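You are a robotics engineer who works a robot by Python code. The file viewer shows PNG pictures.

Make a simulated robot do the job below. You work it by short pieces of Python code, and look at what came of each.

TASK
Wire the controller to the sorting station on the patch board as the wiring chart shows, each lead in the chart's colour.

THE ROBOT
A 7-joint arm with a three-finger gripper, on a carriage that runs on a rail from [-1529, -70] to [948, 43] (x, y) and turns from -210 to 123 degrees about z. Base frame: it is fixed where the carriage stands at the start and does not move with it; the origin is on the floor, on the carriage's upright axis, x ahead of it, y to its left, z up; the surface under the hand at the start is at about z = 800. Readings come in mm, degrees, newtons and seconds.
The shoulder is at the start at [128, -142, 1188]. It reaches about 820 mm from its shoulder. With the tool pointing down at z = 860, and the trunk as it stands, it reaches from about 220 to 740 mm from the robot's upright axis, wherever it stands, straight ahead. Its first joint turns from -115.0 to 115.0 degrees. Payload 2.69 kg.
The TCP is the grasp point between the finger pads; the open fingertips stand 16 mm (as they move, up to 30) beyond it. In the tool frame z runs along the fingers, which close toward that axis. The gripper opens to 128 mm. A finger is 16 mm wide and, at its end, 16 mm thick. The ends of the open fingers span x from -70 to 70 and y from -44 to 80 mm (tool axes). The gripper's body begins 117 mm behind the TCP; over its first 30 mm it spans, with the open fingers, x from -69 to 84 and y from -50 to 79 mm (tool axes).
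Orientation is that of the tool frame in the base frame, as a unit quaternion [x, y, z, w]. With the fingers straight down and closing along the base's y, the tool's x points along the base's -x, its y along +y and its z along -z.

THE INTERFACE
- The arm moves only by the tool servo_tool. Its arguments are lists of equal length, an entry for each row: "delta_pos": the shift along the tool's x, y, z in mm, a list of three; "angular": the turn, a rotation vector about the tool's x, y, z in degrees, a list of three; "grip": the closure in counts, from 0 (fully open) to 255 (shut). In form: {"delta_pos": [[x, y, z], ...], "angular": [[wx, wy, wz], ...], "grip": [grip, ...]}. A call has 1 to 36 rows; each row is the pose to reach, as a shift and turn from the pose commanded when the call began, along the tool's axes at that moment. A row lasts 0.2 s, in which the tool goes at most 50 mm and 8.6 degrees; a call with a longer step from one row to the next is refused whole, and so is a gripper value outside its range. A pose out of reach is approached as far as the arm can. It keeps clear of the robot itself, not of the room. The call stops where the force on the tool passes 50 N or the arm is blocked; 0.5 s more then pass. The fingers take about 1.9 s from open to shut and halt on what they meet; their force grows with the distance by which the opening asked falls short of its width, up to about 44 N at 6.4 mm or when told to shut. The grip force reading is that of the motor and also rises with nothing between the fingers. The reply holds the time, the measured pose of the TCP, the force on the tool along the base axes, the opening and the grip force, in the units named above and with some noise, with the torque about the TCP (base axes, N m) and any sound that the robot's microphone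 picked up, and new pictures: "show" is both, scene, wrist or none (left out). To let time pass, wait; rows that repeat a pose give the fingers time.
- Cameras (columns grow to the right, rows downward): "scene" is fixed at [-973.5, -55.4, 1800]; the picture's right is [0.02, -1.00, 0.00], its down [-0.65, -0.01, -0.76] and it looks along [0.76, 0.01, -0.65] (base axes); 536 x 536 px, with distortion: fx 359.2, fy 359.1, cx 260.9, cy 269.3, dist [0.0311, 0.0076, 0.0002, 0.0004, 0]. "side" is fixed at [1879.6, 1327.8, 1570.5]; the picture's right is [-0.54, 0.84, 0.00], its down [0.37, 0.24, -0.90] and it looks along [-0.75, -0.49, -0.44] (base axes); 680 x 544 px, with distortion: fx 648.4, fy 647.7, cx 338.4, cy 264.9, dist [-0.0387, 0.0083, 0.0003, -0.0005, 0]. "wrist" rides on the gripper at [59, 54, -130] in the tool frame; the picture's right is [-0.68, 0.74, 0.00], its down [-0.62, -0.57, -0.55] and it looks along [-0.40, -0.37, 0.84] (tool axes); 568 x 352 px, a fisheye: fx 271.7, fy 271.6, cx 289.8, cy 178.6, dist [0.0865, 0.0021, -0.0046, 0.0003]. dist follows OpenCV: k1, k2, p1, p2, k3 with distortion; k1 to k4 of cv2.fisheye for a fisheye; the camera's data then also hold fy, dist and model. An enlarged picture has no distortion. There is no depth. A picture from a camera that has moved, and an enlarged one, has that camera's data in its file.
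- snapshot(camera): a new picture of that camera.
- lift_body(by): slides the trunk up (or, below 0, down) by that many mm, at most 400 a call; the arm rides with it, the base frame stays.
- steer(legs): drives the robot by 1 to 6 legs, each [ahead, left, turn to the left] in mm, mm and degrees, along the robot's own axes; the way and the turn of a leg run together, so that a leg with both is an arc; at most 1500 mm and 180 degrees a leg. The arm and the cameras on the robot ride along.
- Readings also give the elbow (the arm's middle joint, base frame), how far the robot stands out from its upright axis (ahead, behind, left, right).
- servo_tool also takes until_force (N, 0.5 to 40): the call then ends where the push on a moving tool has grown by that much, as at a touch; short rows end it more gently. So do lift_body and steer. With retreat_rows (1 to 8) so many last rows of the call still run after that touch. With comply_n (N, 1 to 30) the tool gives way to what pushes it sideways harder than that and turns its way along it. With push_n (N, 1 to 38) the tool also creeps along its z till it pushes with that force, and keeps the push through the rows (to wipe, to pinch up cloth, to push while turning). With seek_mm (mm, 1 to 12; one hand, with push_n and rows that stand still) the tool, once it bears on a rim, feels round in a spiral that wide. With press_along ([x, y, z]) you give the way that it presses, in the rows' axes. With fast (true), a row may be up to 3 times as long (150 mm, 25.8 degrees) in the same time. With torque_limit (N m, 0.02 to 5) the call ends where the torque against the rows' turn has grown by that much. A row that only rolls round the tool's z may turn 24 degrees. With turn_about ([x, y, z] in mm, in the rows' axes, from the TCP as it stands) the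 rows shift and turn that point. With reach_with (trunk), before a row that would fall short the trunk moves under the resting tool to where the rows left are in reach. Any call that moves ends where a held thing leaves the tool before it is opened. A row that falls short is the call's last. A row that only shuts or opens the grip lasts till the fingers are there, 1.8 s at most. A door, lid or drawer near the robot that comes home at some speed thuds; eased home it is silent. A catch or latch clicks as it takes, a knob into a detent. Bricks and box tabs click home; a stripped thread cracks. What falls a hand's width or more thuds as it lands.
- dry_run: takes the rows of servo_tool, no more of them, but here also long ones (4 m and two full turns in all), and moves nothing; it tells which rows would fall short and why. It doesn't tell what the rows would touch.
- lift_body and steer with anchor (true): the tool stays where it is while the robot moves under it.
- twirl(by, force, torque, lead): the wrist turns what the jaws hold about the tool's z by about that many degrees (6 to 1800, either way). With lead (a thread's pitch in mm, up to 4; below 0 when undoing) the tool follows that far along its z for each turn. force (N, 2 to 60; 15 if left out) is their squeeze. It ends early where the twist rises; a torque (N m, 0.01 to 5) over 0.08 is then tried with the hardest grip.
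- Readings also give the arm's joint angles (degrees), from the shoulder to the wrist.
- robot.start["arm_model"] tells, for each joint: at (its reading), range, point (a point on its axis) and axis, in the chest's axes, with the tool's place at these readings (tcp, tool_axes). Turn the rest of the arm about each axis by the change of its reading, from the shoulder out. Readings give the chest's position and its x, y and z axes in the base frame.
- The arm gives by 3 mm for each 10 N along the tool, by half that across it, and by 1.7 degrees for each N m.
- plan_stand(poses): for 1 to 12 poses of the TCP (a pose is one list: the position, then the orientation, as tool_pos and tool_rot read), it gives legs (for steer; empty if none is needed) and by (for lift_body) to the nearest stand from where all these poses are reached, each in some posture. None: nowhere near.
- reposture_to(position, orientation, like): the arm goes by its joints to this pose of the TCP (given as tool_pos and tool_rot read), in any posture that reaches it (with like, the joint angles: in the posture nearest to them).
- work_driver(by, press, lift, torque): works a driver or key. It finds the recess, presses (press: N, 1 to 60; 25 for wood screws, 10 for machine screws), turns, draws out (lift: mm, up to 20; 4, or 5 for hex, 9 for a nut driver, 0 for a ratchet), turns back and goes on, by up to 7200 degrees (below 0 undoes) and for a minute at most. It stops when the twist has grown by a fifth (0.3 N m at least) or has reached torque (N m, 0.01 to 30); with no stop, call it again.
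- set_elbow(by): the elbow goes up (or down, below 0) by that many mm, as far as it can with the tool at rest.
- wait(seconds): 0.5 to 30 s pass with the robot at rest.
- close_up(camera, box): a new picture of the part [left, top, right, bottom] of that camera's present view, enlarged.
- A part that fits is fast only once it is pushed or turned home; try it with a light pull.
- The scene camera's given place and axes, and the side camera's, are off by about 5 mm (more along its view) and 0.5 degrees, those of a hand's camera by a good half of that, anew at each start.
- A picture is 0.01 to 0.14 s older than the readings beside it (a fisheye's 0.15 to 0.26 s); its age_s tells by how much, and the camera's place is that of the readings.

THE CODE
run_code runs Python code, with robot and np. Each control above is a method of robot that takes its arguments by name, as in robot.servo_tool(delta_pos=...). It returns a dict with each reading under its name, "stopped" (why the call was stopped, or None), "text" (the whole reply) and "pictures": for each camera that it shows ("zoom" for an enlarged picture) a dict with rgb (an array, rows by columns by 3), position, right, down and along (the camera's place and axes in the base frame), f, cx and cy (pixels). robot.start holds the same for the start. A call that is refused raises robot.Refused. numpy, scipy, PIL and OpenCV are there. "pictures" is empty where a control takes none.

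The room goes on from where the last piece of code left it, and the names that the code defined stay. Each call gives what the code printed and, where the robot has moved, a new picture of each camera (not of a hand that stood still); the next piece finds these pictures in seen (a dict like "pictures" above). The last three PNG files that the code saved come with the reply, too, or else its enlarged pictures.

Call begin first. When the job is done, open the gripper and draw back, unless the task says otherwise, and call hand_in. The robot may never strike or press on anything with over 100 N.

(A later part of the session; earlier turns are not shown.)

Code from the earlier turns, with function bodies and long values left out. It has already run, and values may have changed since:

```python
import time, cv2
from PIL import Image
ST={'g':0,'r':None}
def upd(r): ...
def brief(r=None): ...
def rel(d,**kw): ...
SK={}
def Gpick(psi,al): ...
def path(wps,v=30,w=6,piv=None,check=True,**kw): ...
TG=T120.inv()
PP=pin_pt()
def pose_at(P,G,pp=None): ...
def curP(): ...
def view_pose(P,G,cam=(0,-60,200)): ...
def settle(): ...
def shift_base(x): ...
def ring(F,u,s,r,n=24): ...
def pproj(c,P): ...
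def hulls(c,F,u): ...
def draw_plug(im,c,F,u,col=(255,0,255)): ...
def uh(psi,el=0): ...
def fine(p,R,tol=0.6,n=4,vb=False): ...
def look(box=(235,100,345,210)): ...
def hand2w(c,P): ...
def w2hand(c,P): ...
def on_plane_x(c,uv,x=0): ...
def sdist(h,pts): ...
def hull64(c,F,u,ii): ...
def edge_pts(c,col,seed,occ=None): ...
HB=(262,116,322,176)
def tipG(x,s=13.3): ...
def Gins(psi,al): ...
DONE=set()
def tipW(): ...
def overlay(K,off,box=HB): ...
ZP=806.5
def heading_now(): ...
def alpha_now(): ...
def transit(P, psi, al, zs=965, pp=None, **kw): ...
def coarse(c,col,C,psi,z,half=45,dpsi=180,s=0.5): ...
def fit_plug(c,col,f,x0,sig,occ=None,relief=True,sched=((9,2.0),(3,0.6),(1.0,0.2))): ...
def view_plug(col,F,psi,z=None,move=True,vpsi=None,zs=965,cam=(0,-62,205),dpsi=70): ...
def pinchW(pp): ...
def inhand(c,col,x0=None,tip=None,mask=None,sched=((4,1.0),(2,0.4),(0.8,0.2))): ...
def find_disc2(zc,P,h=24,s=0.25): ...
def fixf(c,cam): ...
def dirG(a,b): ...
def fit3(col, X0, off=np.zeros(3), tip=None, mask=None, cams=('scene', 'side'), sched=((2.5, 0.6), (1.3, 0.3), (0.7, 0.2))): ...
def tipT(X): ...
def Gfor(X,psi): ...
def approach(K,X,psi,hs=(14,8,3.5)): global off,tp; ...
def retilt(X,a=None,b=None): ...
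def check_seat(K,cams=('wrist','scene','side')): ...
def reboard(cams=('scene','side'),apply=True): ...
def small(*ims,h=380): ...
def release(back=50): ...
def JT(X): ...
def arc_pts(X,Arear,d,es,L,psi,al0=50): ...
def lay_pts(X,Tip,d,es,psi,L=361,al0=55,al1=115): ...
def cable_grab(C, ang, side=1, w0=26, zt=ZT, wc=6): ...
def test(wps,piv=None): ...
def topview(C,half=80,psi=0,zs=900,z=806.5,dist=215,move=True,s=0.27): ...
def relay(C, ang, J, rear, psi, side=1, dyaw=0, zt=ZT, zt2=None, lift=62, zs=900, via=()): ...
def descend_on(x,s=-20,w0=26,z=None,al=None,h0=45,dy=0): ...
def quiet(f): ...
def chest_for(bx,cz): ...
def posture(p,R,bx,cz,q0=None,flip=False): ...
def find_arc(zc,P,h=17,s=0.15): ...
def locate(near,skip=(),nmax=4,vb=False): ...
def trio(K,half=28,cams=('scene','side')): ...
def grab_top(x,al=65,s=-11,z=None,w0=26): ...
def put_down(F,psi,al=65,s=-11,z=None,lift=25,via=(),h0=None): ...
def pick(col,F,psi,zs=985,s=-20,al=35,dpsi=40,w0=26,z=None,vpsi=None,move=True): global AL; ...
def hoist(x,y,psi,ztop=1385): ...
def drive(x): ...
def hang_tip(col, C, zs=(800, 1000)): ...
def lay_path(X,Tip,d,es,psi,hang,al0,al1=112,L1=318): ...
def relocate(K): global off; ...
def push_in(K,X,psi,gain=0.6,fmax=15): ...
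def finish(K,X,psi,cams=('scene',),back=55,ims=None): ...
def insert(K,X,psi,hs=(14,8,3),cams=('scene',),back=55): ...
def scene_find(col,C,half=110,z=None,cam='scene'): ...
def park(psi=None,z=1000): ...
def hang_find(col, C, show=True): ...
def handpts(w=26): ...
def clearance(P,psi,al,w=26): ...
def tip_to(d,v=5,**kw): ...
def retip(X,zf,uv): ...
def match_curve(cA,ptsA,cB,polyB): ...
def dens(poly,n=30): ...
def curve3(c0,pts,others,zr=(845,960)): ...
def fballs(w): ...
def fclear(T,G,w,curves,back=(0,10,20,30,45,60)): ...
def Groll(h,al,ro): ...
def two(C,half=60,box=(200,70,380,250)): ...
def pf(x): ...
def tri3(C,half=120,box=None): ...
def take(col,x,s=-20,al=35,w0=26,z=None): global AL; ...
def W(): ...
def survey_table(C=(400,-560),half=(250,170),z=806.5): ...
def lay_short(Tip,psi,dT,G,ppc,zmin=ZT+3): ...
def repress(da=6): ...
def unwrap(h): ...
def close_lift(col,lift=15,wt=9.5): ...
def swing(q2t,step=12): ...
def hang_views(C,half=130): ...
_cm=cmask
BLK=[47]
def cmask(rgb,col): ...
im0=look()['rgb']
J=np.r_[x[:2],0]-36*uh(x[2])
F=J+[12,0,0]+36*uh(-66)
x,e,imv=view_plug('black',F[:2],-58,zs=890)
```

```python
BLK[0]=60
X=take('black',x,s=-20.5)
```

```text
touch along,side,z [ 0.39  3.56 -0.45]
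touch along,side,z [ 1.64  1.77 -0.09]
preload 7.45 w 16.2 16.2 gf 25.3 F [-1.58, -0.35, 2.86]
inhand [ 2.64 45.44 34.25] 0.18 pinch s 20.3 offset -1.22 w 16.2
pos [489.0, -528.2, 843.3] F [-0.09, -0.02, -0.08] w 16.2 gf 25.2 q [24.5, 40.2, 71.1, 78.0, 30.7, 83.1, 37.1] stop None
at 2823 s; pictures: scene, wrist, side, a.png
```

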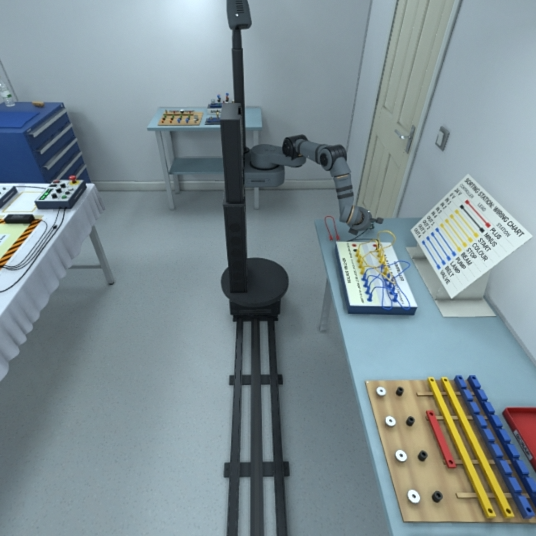

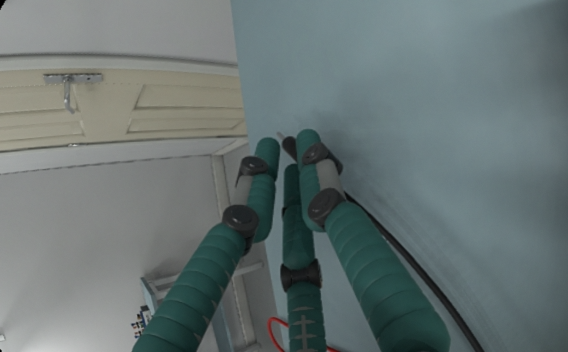

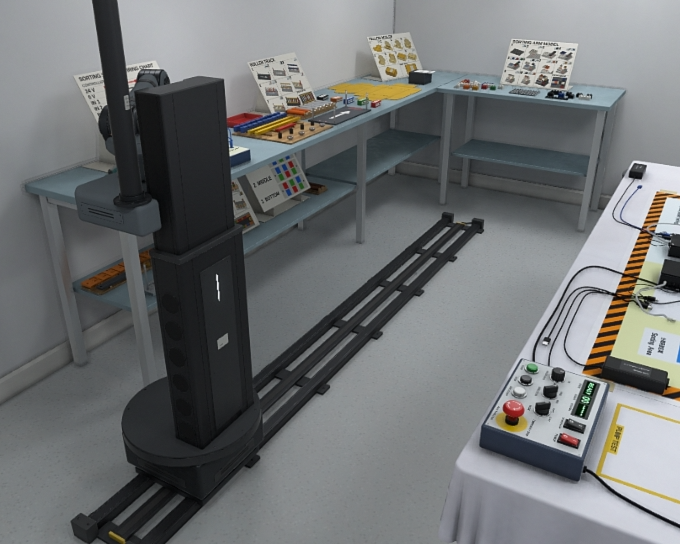

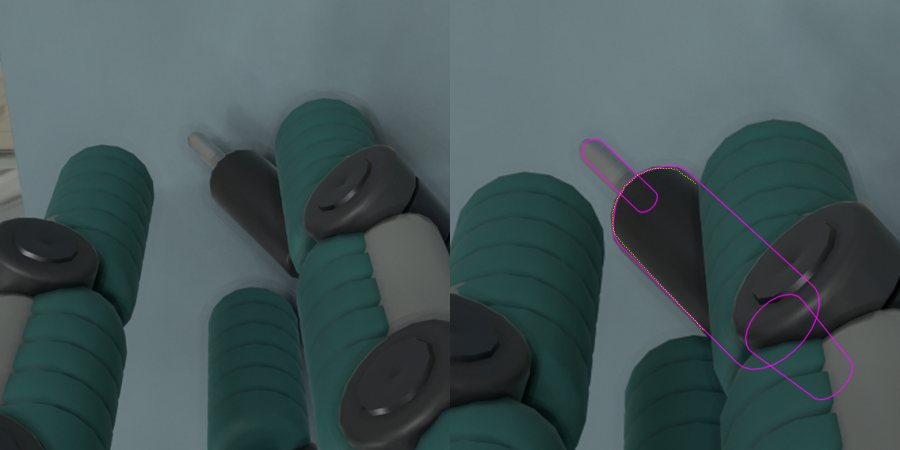

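```python
P=curP()
wp=[pose_at(P+[0,0,40],Gpick(-41,42)),pose_at([500,-515,930],Gpick(-35,55)),pose_at([480,-470,990],Gpick(-10,70)),pose_at([440,-420,1030],Gpick(20,75))]
print(test(wp,PP)); path(wp,piv=PP,v=8,w=3,until_force=4); settle(); brief()
V=hang_views([350,-450,950],160); Image.fromarray(small(*[v['rgb'] for v in V],h=500)).save('a.png')
```

```text
('every row is in reach', [33.0, 16.0, 31.0, 72.0, -29.0, 109.0, 17.0])
pos [439.3, -420.0, 1059.2] F [-0.04, 0.07, -0.36] w 16.2 gf 25.1 q [33.1, 16.7, 31.5, 72.6, -29.4, 109.3, 17.5] stop None
at 2836 s; pictures: scene, wrist, side, a.png
```

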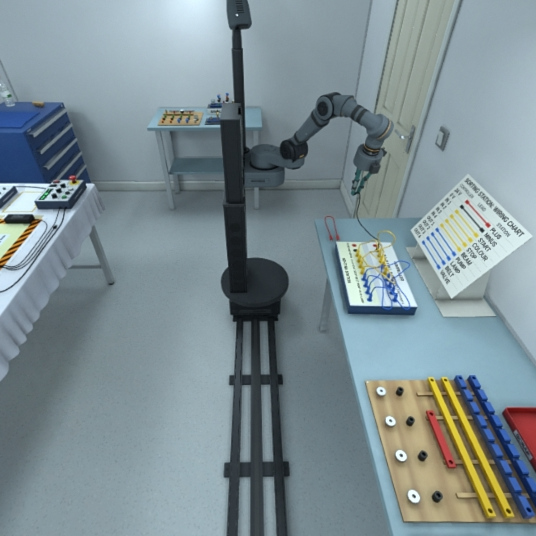

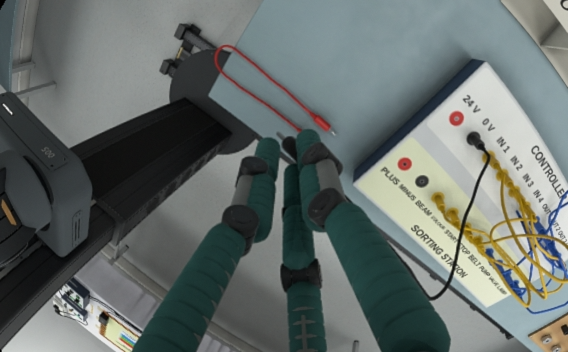

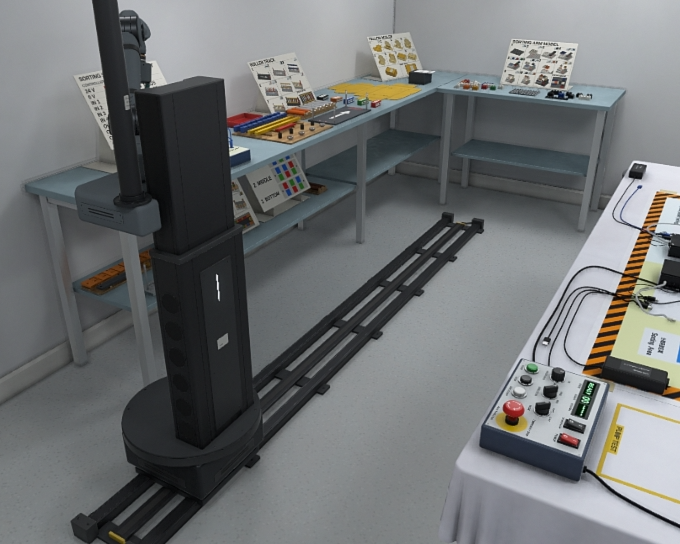

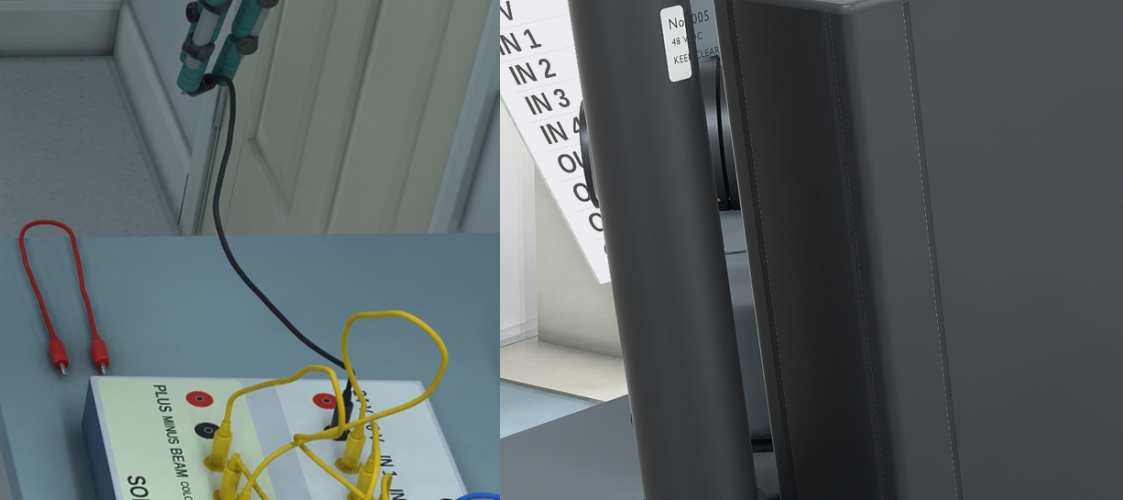

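```python
upd(robot.lift_body(by=100,anchor=True)); shift_base(700)
wp=[pose_at([380,-430,1090],Gpick(35,80)),pose_at([310,-450,1135],Gpick(50,85)),pose_at([255,-465,1145],Gpick(55,90))]
print(test(wp,PP)); path(wp,piv=PP,v=6,w=3,until_force=2.5); settle(); brief(); print(curP())
V=hang_views([280,-480,1000],160); Image.fromarray(small(*[v['rgb'] for v in V],h=500)).save('a.png')
```

```text
base [697.8, 31.2, -87.1] None
('every row is in reach', [45.0, 5.0, 47.0, 37.0, -40.0, 118.0, -22.0])
pos [259.4, -457.3, 1175.5] F [0.03, -0.03, -0.13] w 15.9 gf 25.2 q [45.4, 5.0, 46.5, 37.4, -39.8, 118.6, -22.0] stop None
[ 254.95 -463.74 1146.49]
at 2850 s; pictures: scene, wrist, side, a.png
```

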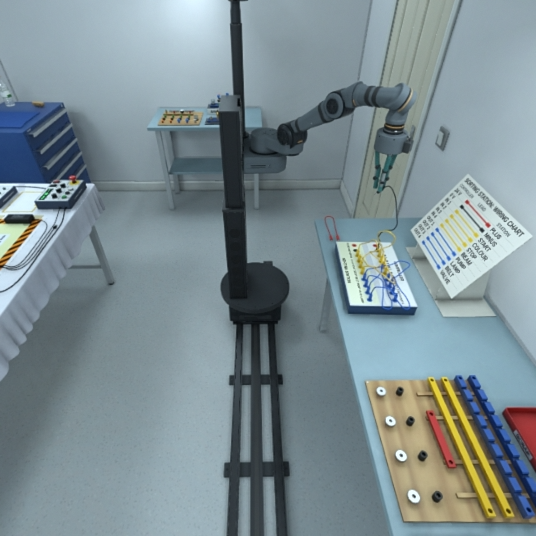

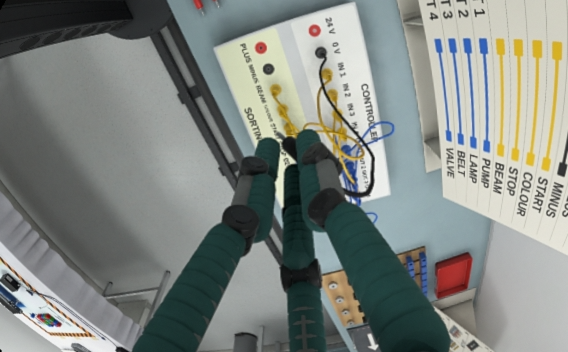

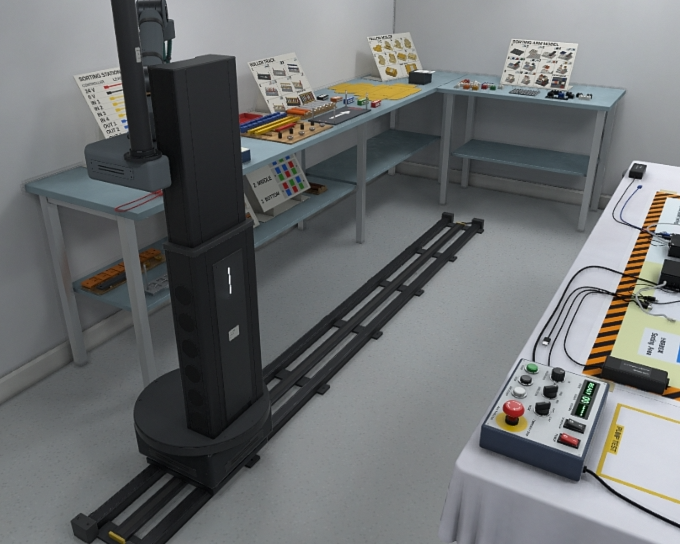

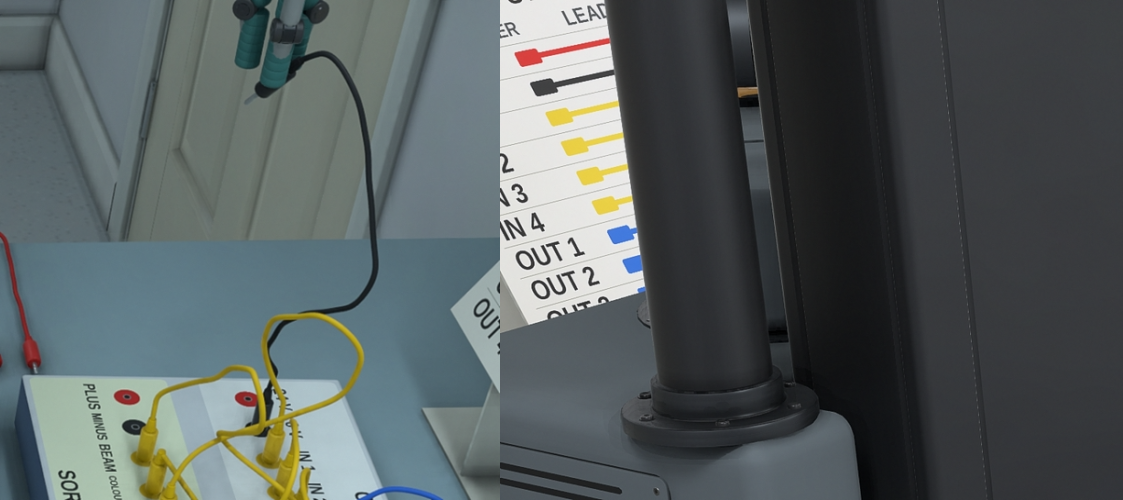

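```python
K='MINUS'; PSI=55
wp=[pose_at([280,-430,1085],Gpick(55,98))]
path(wp,piv=PP,v=6,w=3,until_force=2.5); upd(robot.lift_body(by=1126-ST['r']['chest position'][2],until_force=3)); shift_base(800); print(curP())
tp=tipT(X); G=Gfor(X,PSI)
wp=[pose_at([290,-410,955],Gpick(55,112)),pose_at(SK[K]+[16,12,34],G,tp)]
print(test(wp,PP)); path(wp,piv=PP,v=6,w=3,until_force=3); settle(); brief()
V=hang_views([280,-470,930],130); Image.fromarray(small(*[v['rgb'] for v in V],h=500)).save('a.png')
```

```text
base [800.2, 38.6, -86.8] None
[ 278.69 -429.69  986.41]
('every row is in reach', [31.0, 46.0, 35.0, 111.0, 69.0, 25.0, -84.0])
pos [302.0, -392.6, 937.9] F [-0.28, 0.14, 0.02] w 15.9 gf 25.3 q [27.8, 49.3, 35.9, 108.8, 64.1, 25.5, -79.5] stop None
at 2868 s; pictures: scene, wrist, side, a.png
```

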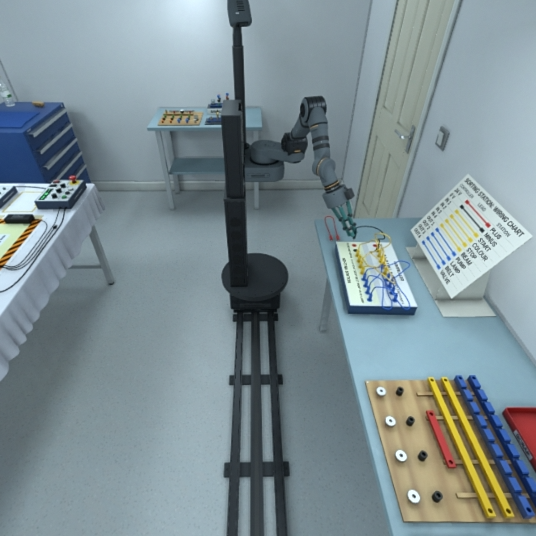

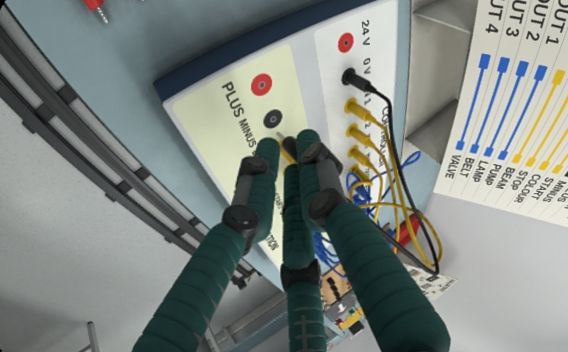

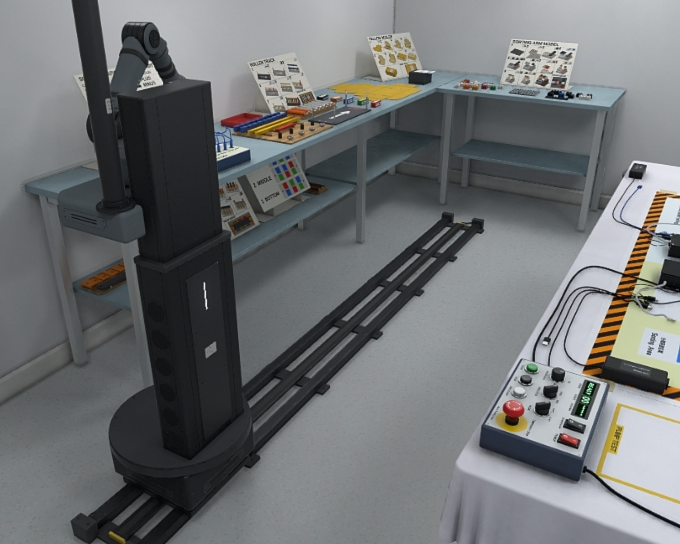

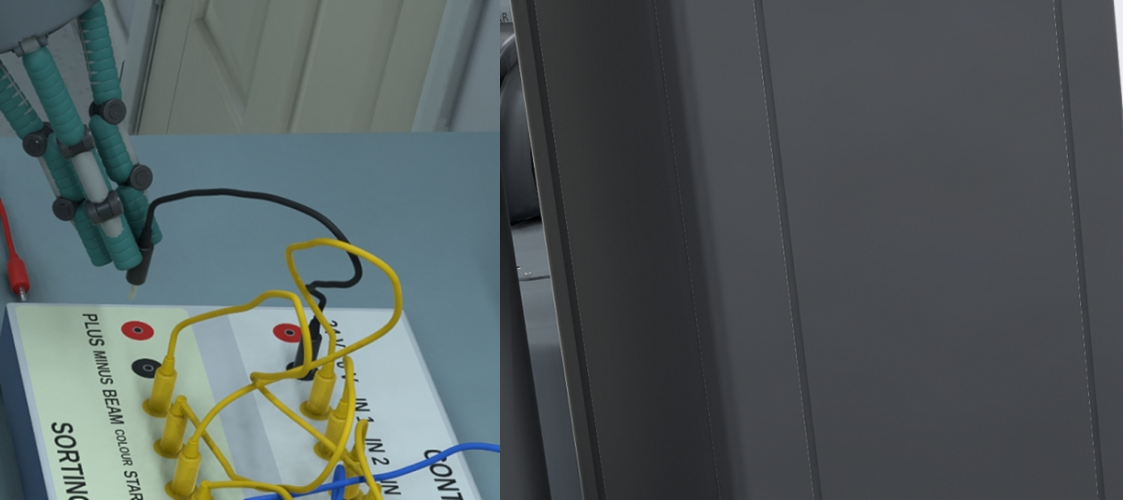

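```python
off,n=locate(K,vb=True)
X1,im=fit3('black',X,off,cams=('scene',)); print(X,X1)
X2,im2=fit3('black',X1,off,cams=('scene',))
Image.fromarray(np.vstack([im,im2])).save('a.png')
```

```text
loc [('MINUS', 1, np.float64(9.51)), ('PLUS', 1, np.float64(9.57)), ('24V', 1, np.float64(9.56)), ('0V', 0.9, np.float64(9.53))] [ 0.34 -0.   -0.99] res 0.01
fit3 [-0.85  2.69 44.1  32.39  0.99] [114, 52] [0.22, 0.34]
[ 0.    2.64 45.44 34.25  0.  ] [-0.85  2.69 44.1  32.39  0.99]
fit3 [-0.87  2.65 44.16 32.04  0.93] [119, 54] [0.22, 0.36]
at 2868 s; pictures: a.png
```

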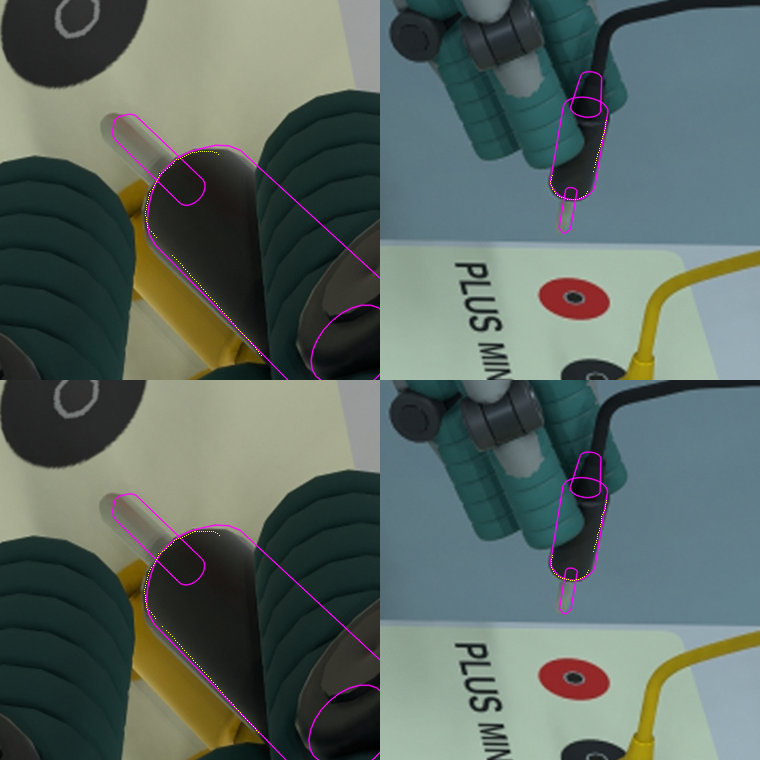

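```python
cw=look(HB); im=cw['rgb']; print(im.shape)
Gc=cw['tR']*TG; F=cw['tp']+Gc.apply(X2[:3]); u=Gc.apply(dirG(X2[3],X2[4])); m=pproj(cw,F+12.3*u); print(m)
x0_,y0_=int(m[0])-50,int(m[1])-50
cr=cv2.resize(im[y0_:y0_+200,x0_:x0_+200],None,fx=4,fy=4,interpolation=cv2.INTER_CUBIC); cr=np.clip(cr*1.5,0,255).astype(np.uint8)
for k in range(0,800,100): cr[k,::4]=(255,0,255); cr[::4,k]=(255,0,255)
Image.fromarray(cr).save('a.png'); print(x0_,y0_)
```

```text
(568, 568, 3)
[184.49 187.  ]
134 136
at 2868 s; pictures: a.png
```

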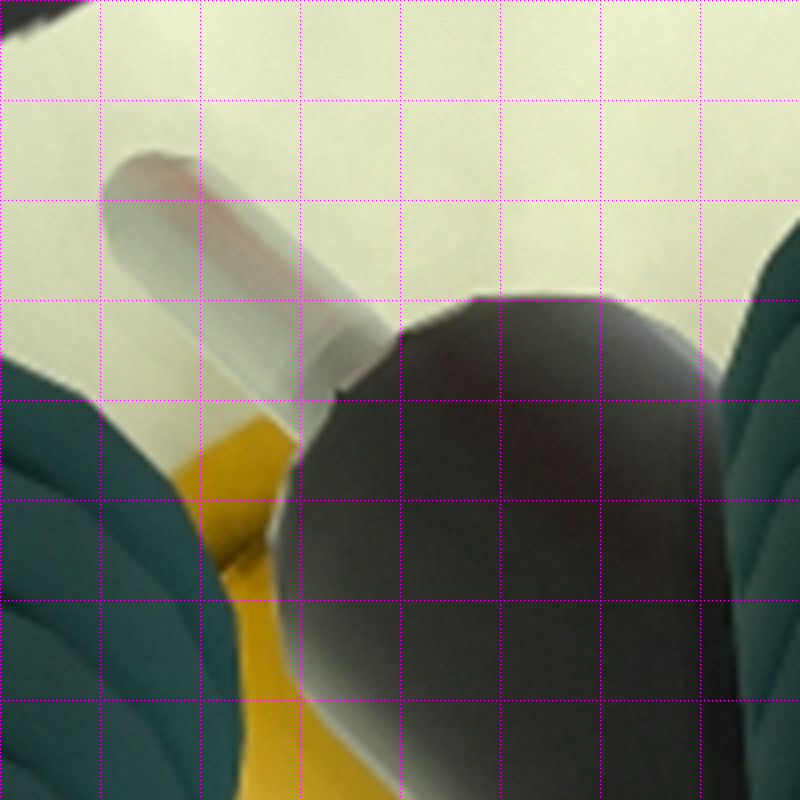

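```python
BLK=[100,20]
def cmask(rgb,col):
    if col!='black': return _cm(rgb,col)
    b=cv2.GaussianBlur(rgb,(0,0),1.0).astype(int); V=b.max(2); return (V<BLK[0])&((V-b.min(2))<BLK[1])
X1,im=fit3('black',X2,off,cams=('scene',)); 
X2,im2=fit3('black',X1,off,cams=('scene',),tip=np.array([173.5,187.5]))
Image.fromarray(np.vstack([im,im2])).save('a.png')
```

```text
fit3 [-0.53  3.26 44.24 35.87 -0.78] [139, 64] [0.16, 0.11]
fit3 [-0.39  3.16 44.37 34.8   0.15] [141, 65] [0.16, 0.15]
at 2868 s; pictures: a.png
```

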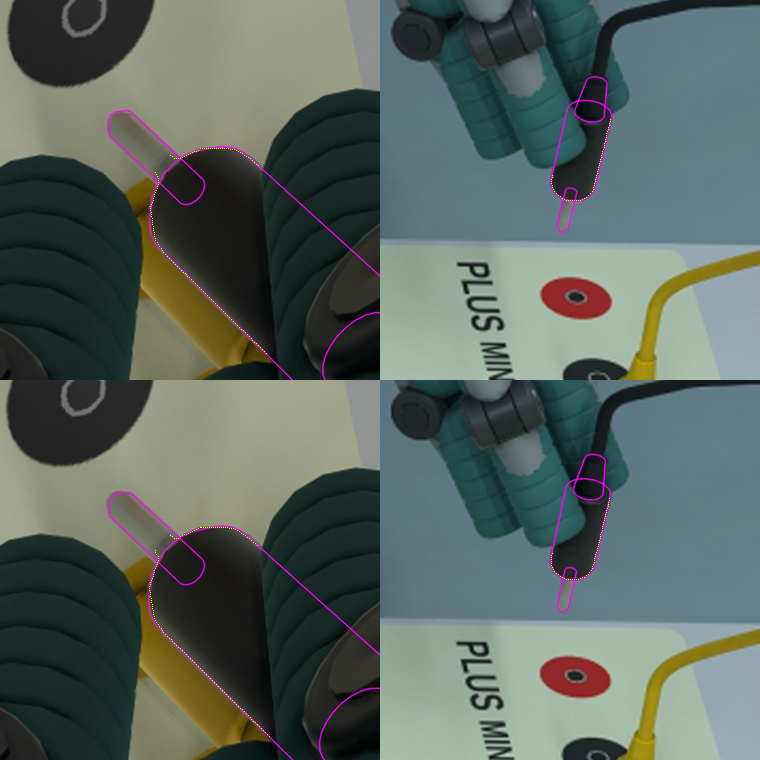

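```python
X=(X1+X2)/2; tp=tipT(X); G=Gfor(X,PSI)
path([pose_at(SK[K]+off+[0,0,20],G,tp)],v=4,w=2,piv=PP,until_force=4); settle()
off,n=locate(K); X2,im=fit3('black',X,off,cams=('scene',)); X=0.5*X2+0.5*X
approach(K,X,PSI,hs=(12,7,2.5))
Image.fromarray(np.vstack([im,trio(K,cams=('scene',))])).save('a.png')
```

```text
fit3 [-0.5   3.2  44.22 35.9  -0.47] [155, 65] [0.17, 0.13]
h 12 [ 0.58 -0.5  11.73] 4 [0.47, -0.04, 0.18]
h 7 [-0.01  0.7   7.26] 4 [0.29, -0.15, -0.52]
h 2.5 [ 0.44 -0.18  1.38] 4 [0.23, -0.05, 0.19]
at 2874 s; pictures: scene, wrist, side, a.png
```

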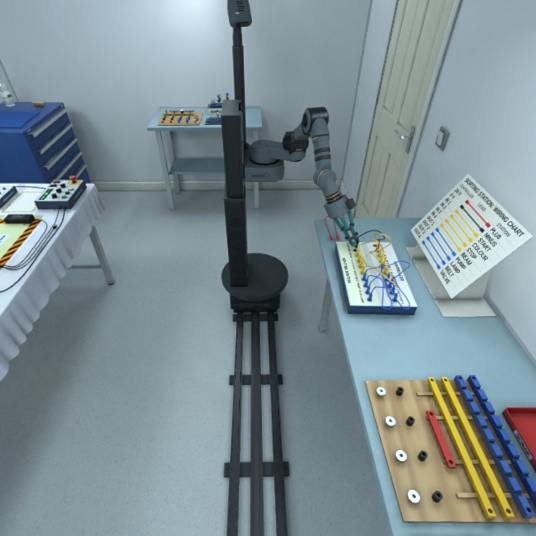

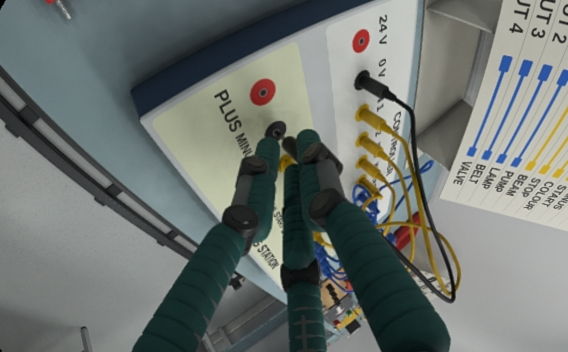

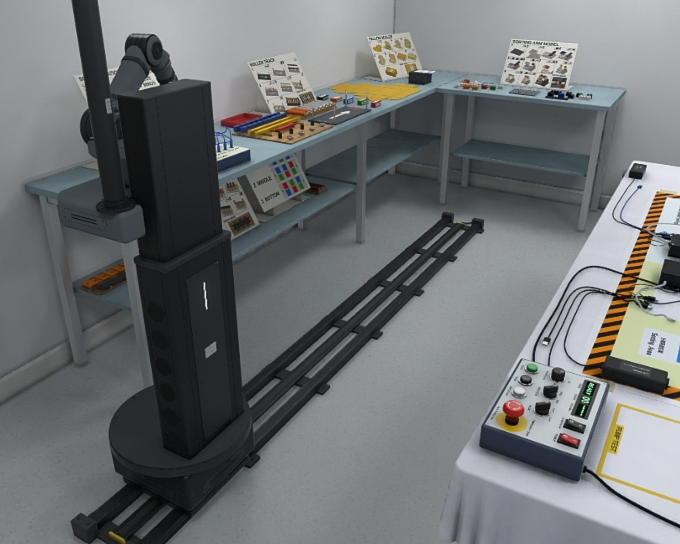

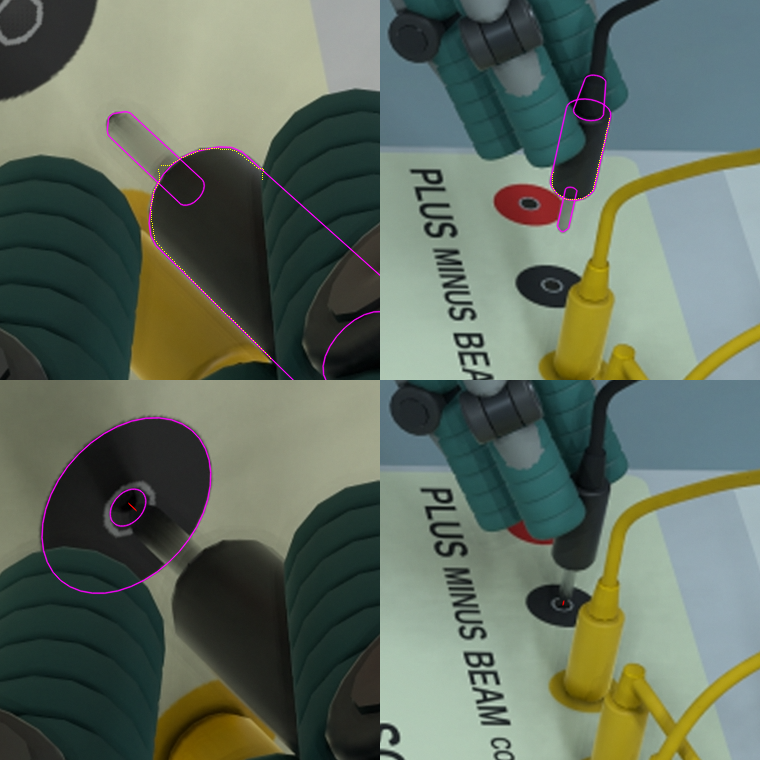

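```python
ok=push_in(K,X,PSI); print(ok); brief()
Image.fromarray(trio(K,cams=('scene',))).save('a.png')
```

```text
entry [ 0.33  0.02 -3.15] [0.11, -0.16, 2.2]
push [  0.1   -0.37 -13.75] 4 stopped True [1.64, 0.67, 3.14] 16.3
True
pos [286.6, -404.4, 887.1] F [1.64, 0.67, 3.14] w 16.3 gf 25.2 q [19.4, 59.3, 48.5, 99.7, 76.5, 26.0, -94.0] stop None
at 2881 s; pictures: scene, wrist, side, a.png
```

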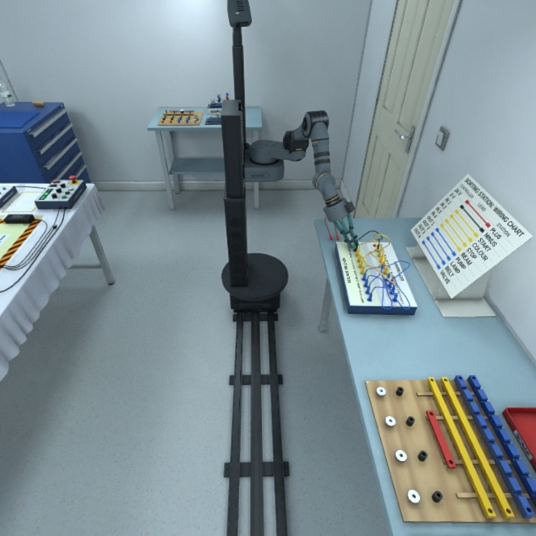

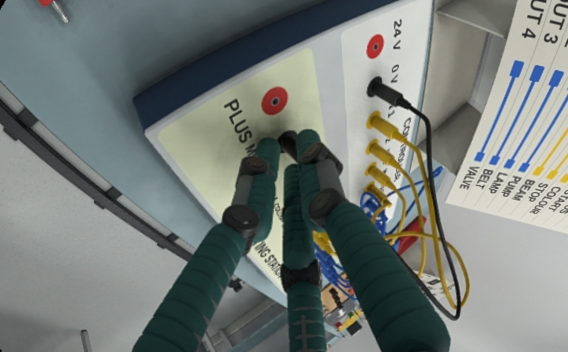

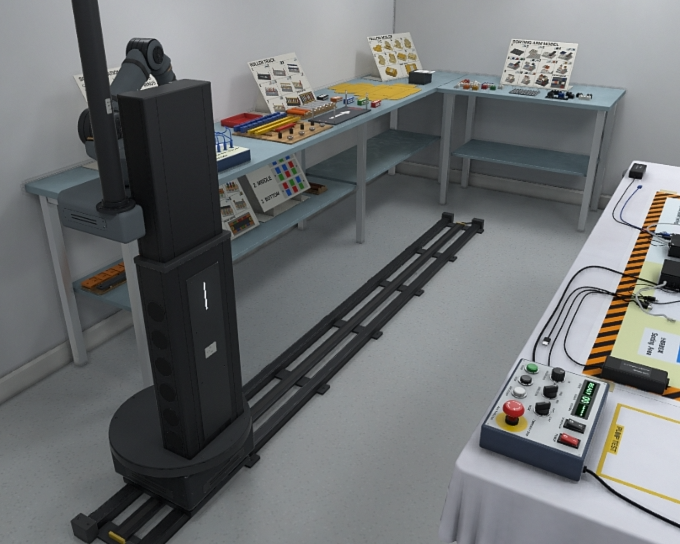

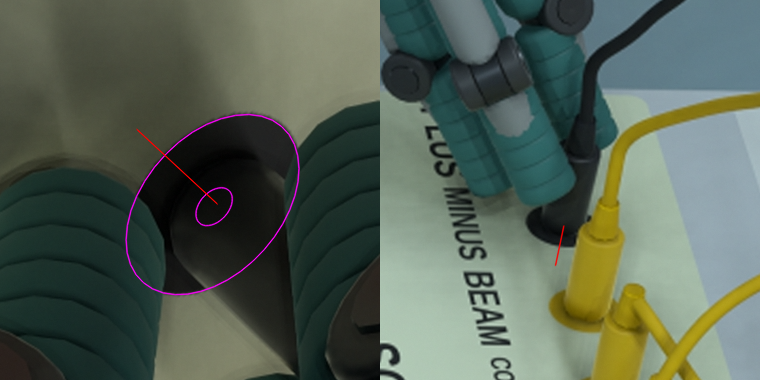

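```python
repress(5)
release(40); DONE.add(K)
Image.fromarray(check_seat(K,cams=('wrist','scene'))).save('a.png'); brief()
wp=[pose_at([330,-385,950],Gpick(55,105)),pose_at([400,-390,975],Gpick(50,85))]
print(test(wp,PP)); path(wp,piv=PP,v=10,w=4); settle(); brief()
```

```text
pos [284.1, -406.3, 887.8] F [1.48, -0.83, 2.84] w 16.3 gf 25.2 q [30.5, 43.2, 45.3, 101.9, 64.1, 21.2, -75.6] stop None
pinch before [ 0.13  0.45 19.24] after [ 0.11  0.61 19.38] False
pos [284.4, -406.0, 887.6] F [2.31, -0.12, 15.11] w 16.3 gf 25.8 q [29.4, 44.7, 45.8, 101.5, 65.5, 21.4, -77.4] stop None
pos [297.0, -391.1, 930.9] F [0.37, -0.14, -0.06] w 26.5 gf 0.0 q [34.1, 40.1, 35.9, 108.0, 54.4, 23.1, -66.8] stop None
('every row is in reach', [38.0, 17.0, 33.0, 82.0, -25.0, 83.0, -6.0])
pos [402.4, -386.2, 1006.6] F [-0.31, 0.09, -0.1] w 26.5 gf 0.0 q [36.5, 19.4, 33.2, 81.3, -25.2, 83.3, -6.4] stop None
at 2896 s; pictures: scene, wrist, side, a.png
```

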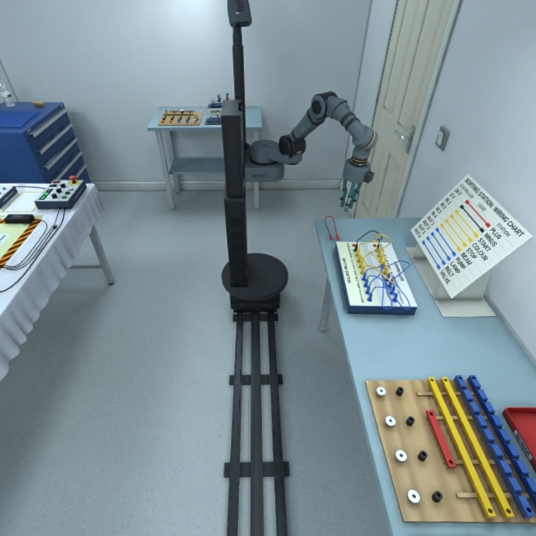

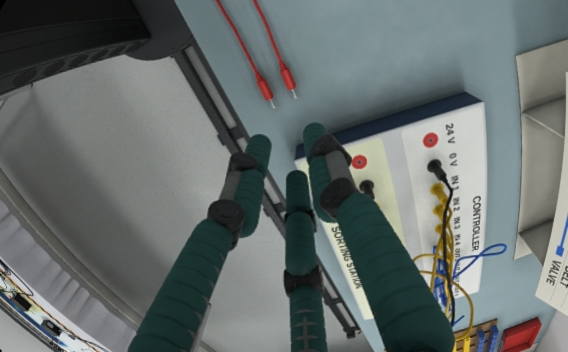

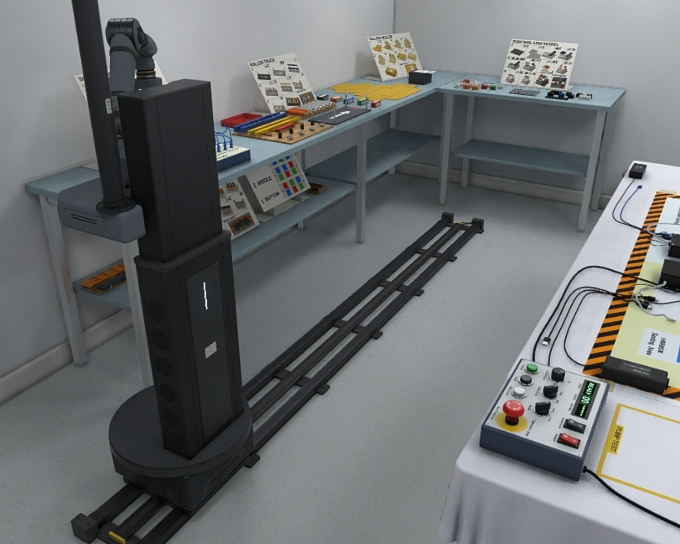

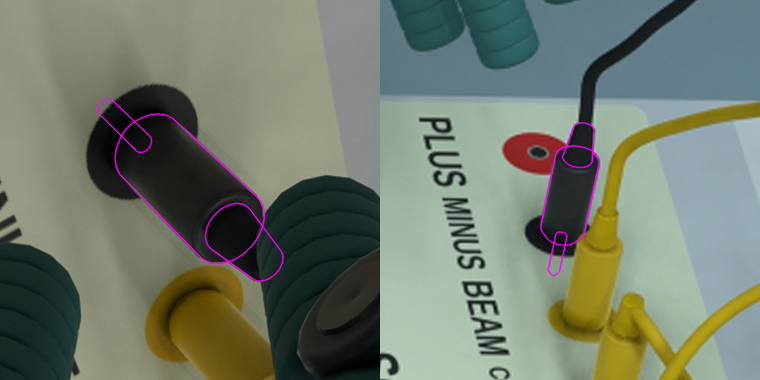

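```python
for P,psi,al in (([432,-378,806],180,35),([432,-344,806],180,35),([420,-400,880],180,80)):
    p,R=pose_at(P,Gpick(psi,al)); o=[]
    for bx in (300,400,500,600,700,800):
        s,q,e=posture(p,R,bx,1125); o.append((bx,round(s),np.round(q).astype(int).tolist()))
    print(P,psi,al,o,clearance(P,psi,al))
for KK,psis,bs in (('PLUS',(85,100,115),(450,550,650,750)),('24V',(250,265,280),(0,100,200,300,450))):
  for psi in psis:
    p,R=pose_at(SK[KK]+[0,0,-13],Gfor(X,psi),tp); o=[]
    for bx in bs:
        s,q,e=posture(p,R,bx,1125); o.append((bx,round(s),np.round(q).astype(int).tolist()))
    print(KK,psi,o,clearance(p+R.apply(PP),psi,125,16))
Image.fromarray(imv[::8,::8]).save('a.png')
```

```text
[432, -378, 806] 180 35 [(300, 45, [-26, -29, 66, 102, -51, 77, 1]), (400, 29, [-10, -40, 63, 118, -55, 64, 13]), (500, 20, [9, -53, 63, 127, -64, 57, 23]), (600, 16, [29, -62, 63, 130, -78, 56, 30]), (700, 15, [45, -61, 63, 132, -97, 60, 31]), (800, 18, [54, -51, 63, 129, -116, 66, 27])] {'board': None, 'plug': (140.1, 'MINUS'), 'chart': 999}
[432, -344, 806] 180 35 [(300, 40, [-26, -33, 65, 107, -46, 73, 6]), (400, 24, [-10, -46, 63, 123, -50, 59, 18]), (500, 16, [12, -61, 63, 131, -58, 52, 28]), (600, 13, [34, -72, 63, 134, -74, 52, 35]), (700, 12, [51, -72, 64, 135, -96, 58, 37]), (800, 13, [60, -59, 63, 134, -118, 66, 33])] {'board': None, 'plug': (153.3, 'MINUS'), 'chart': 999}
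[420, -400, 880] 180 80 [(300, 7, [-5, -27, 18, 140, -26, 34, -18]), (400, 0, [6, -22, 14, 147, -31, 28, -26]), (500, -33, [18, -16, 14, 147, -35, 25, -38]), (600, 6, [29, -10, 17, 141, -34, 24, -57]), (700, 18, [39, -6, 23, 129, -29, 28, -78]), (800, 31, [46, -2, 32, 111, -24, 36, -98])] {'board': None, 'plug': (108.1, 'MINUS'), 'chart': 999}
PLUS 85 [(450, 7, [-62, 128, 38, 127, 90, 35, -133]), (550, 14, [-43, 121, 43, 112, 64, 40, -116]), (650, 33, [-19, 102, 47, 100, 49, 46, -109]), (750, 47, [6, 80, 52, 89, 40, 52, -103])] {'board': 1.7, 'plug': (9.1, 'MINUS'), 'chart': 262.3}
PLUS 100 [(450, 13, [-48, 122, 39, 123, 63, 43, -131]), (550, 29, [-24, 106, 43, 112, 47, 49, -124]), (650, 46, [0, 85, 47, 101, 38, 55, -119]), (750, 54, [25, 58, 52, 89, 33, 59, -112])] {'board': 1.7, 'plug': (8.3, 'MINUS'), 'chart': 261.1}
PLUS 115 [(450, 26, [-31, 108, 39, 121, 45, 49, -135]), (550, 34, [-5, 88, 43, 113, 36, 55, -132]), (650, 45, [20, 62, 47, 102, 31, 60, -127]), (750, 54, [44, 34, 54, 85, 25, 67, -118])] {'board': 1.7, 'plug': (3.5, 'MINUS'), 'chart': 257.2}
24V 250 [(0, 20, [-12, -8, 75, 35, -17, 119, -151]), (100, 17, [0, -12, 66, 55, -14, 108, -155]), (200, 9, [8, -11, 64, 61, -18, 106, -163]), (300, -8, [15, -9, 65, 58, -26, 111, -172]), (450, 3, [21, 0, 83, 18, -62, 152, 149])] {'board': 1.7, 'plug': (6.2, '0V'), 'chart': 57.1}
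24V 265 [(0, -200, [-27, 8, 83, 18, -38, 142, -172]), (100, -31, [-7, -8, 74, 38, -31, 126, -172]), (200, -57, [-23, 24, 71, 45, -38, 123, 172]), (300, 2, [-6, 14, 68, 51, -39, 118, 170]), (450, 11, [14, 4, 79, 26, -61, 142, 145])] {'board': 1.7, 'plug': (9.5, '0V'), 'chart': 49.7}
24V 280 [(0, -323, [-23, -2, 84, 15, -48, 148, 170]), (100, -17, [-16, -1, 84, 15, -58, 154, 156]), (200, 4, [-15, 8, 70, 47, -42, 122, 168]), (300, 10, [-9, 12, 67, 53, -44, 117, 162]), (450, 25, [5, 10, 73, 41, -56, 124, 146])] {'board': 1.7, 'plug': (10.4, '0V'), 'chart': 48.0}
at 2896 s; pictures: a.png
```

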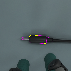

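```python
UB=-60; shift_base(760)
x,e,imv=view_plug('red',(412,-378),180,zs=975)
Image.fromarray(imv).save('a.png'); brief()
P=np.r_[x[:2],ZP]-uh(x[2])*20.5
print(test([pose_at(P+[0,0,45],Gpick(x[2],35)),pose_at(P,Gpick(x[2],35))],PP))
```

```text
base [763.2, 36.6, -86.9] None
plug [ 412.21 -374.33  180.2 ] score 613 err 0.11 212
pos [447.6, -402.1, 877.5] F [-0.26, 0.09, -0.35] w 26.5 gf 0.7 q [36.4, 3.0, 32.0, 124.5, -31.3, 22.4, -78.0] stop None
('every row is in reach', [1.0, 26.0, 65.0, 139.0, -149.0, 80.0, 31.0])
at 2905 s; pictures: scene, wrist, side, a.png
```

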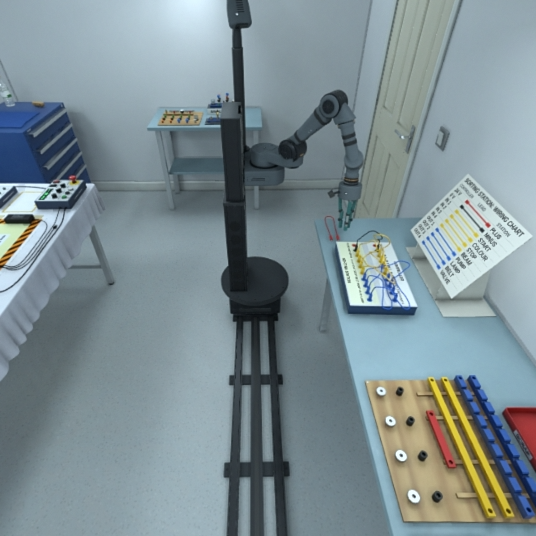

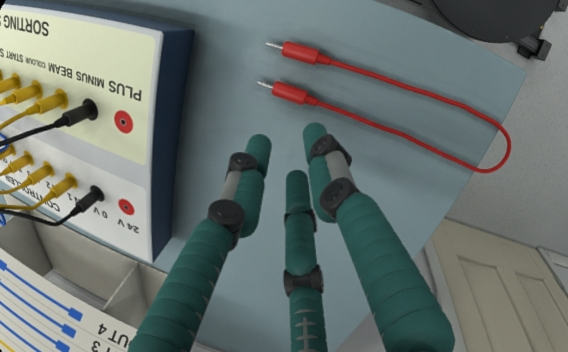

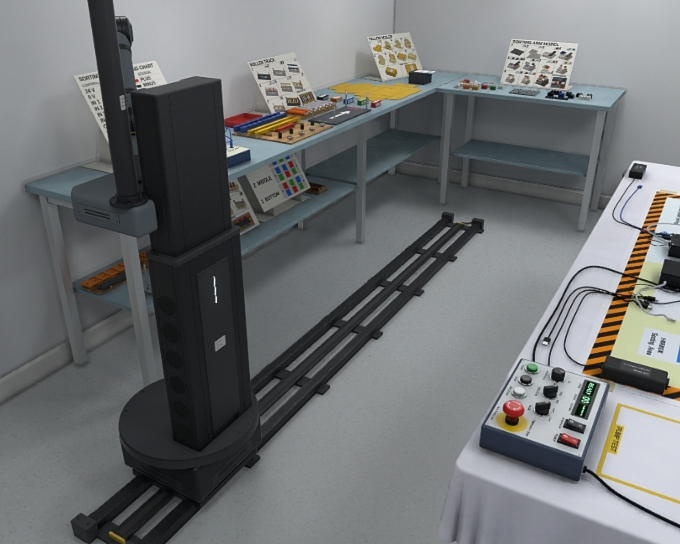

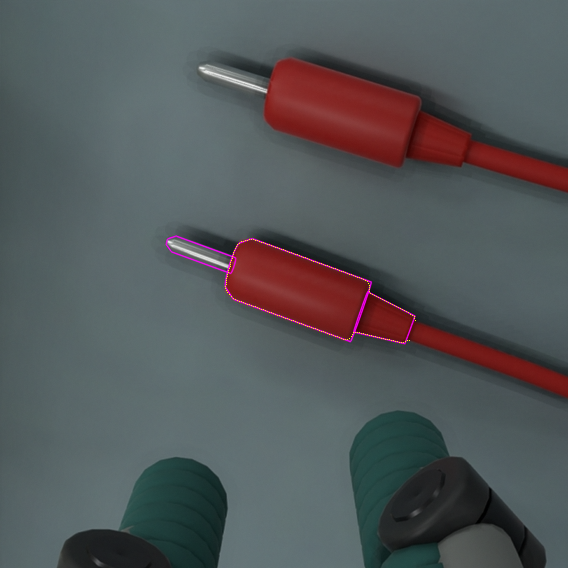

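```python
path([pose_at(curP()+[0,0,10],Gpick(180,62))],piv=PP,v=8,w=3); shift_base(700)
t=test([pose_at(P+[0,0,45],Gpick(x[2],35)),pose_at(P,Gpick(x[2],35))],PP); print(t, ST['r']['joint angles'])
Image.fromarray(imv[::8,::8]).save('a.png')
if t[0].startswith('every') and t[1][3]<143 and t[1][4]>-155:
    X=take('red',x,s=-20.5,w0=23)
```

```text
base [699.6, 32.5, -86.7] None
('every row is in reach', [-1.0, 13.0, 67.0, 143.0, -138.0, 76.0, 41.0]) [9.9, 16.8, 29.6, 143.0, -107.3, 29.8, 6.5]
at 2908 s; pictures: scene, wrist, side, a.png
```

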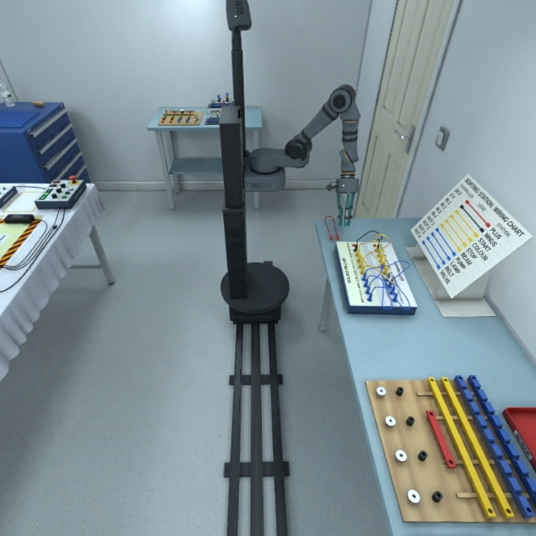

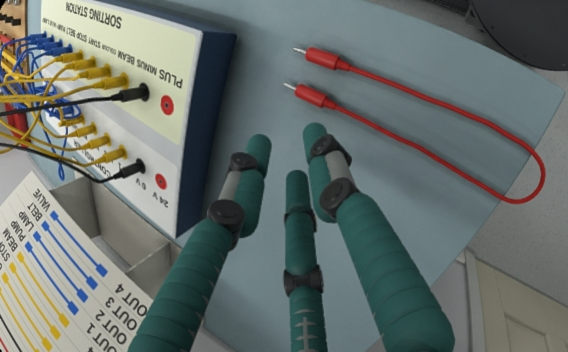

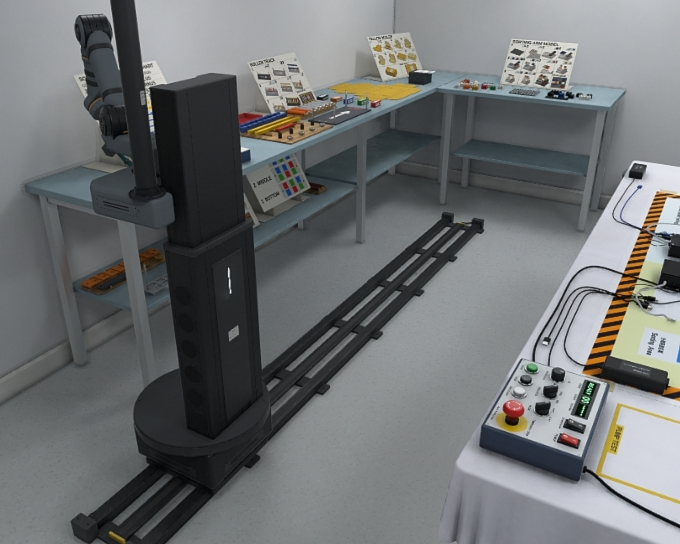

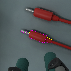

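```python
upd(robot.lift_body(by=80,anchor=True))
t=test([pose_at(P+[0,0,45],Gpick(x[2],35)),pose_at(P,Gpick(x[2],35))],PP); print(t, ST['r']['joint angles'])
Image.fromarray(imv[::8,::8]).save('a.png')
if t[0].startswith('every') and t[1][3]<140 and t[1][4]>-155:
    X=take('red',x,s=-20.5,w0=23)
```

```text
('every row is in reach', [3.0, 8.0, 83.0, 130.0, -138.0, 77.0, 45.0]) [11.8, 13.6, 48.7, 140.5, -136.1, 37.7, 36.2]
touch along,side,z [-2.91  0.46 -0.41]
touch along,side,z [-1.47 -0.66 -0.28]
preload 2.67 w 16.2 15.4 gf 26.4 F [0.19, -0.1, -0.17]
inhand [ 3.87 46.79 35.45] 0.08 pinch s 22.0 offset -1.43 w 15.4
pos [450.9, -374.0, 843.5] F [-0.18, 0.04, 0.3] w 15.4 gf 26.3 q [3.4, 6.2, 80.9, 132.6, -137.1, 76.5, 46.0] stop None
at 2932 s; pictures: scene, wrist, side, a.png
```

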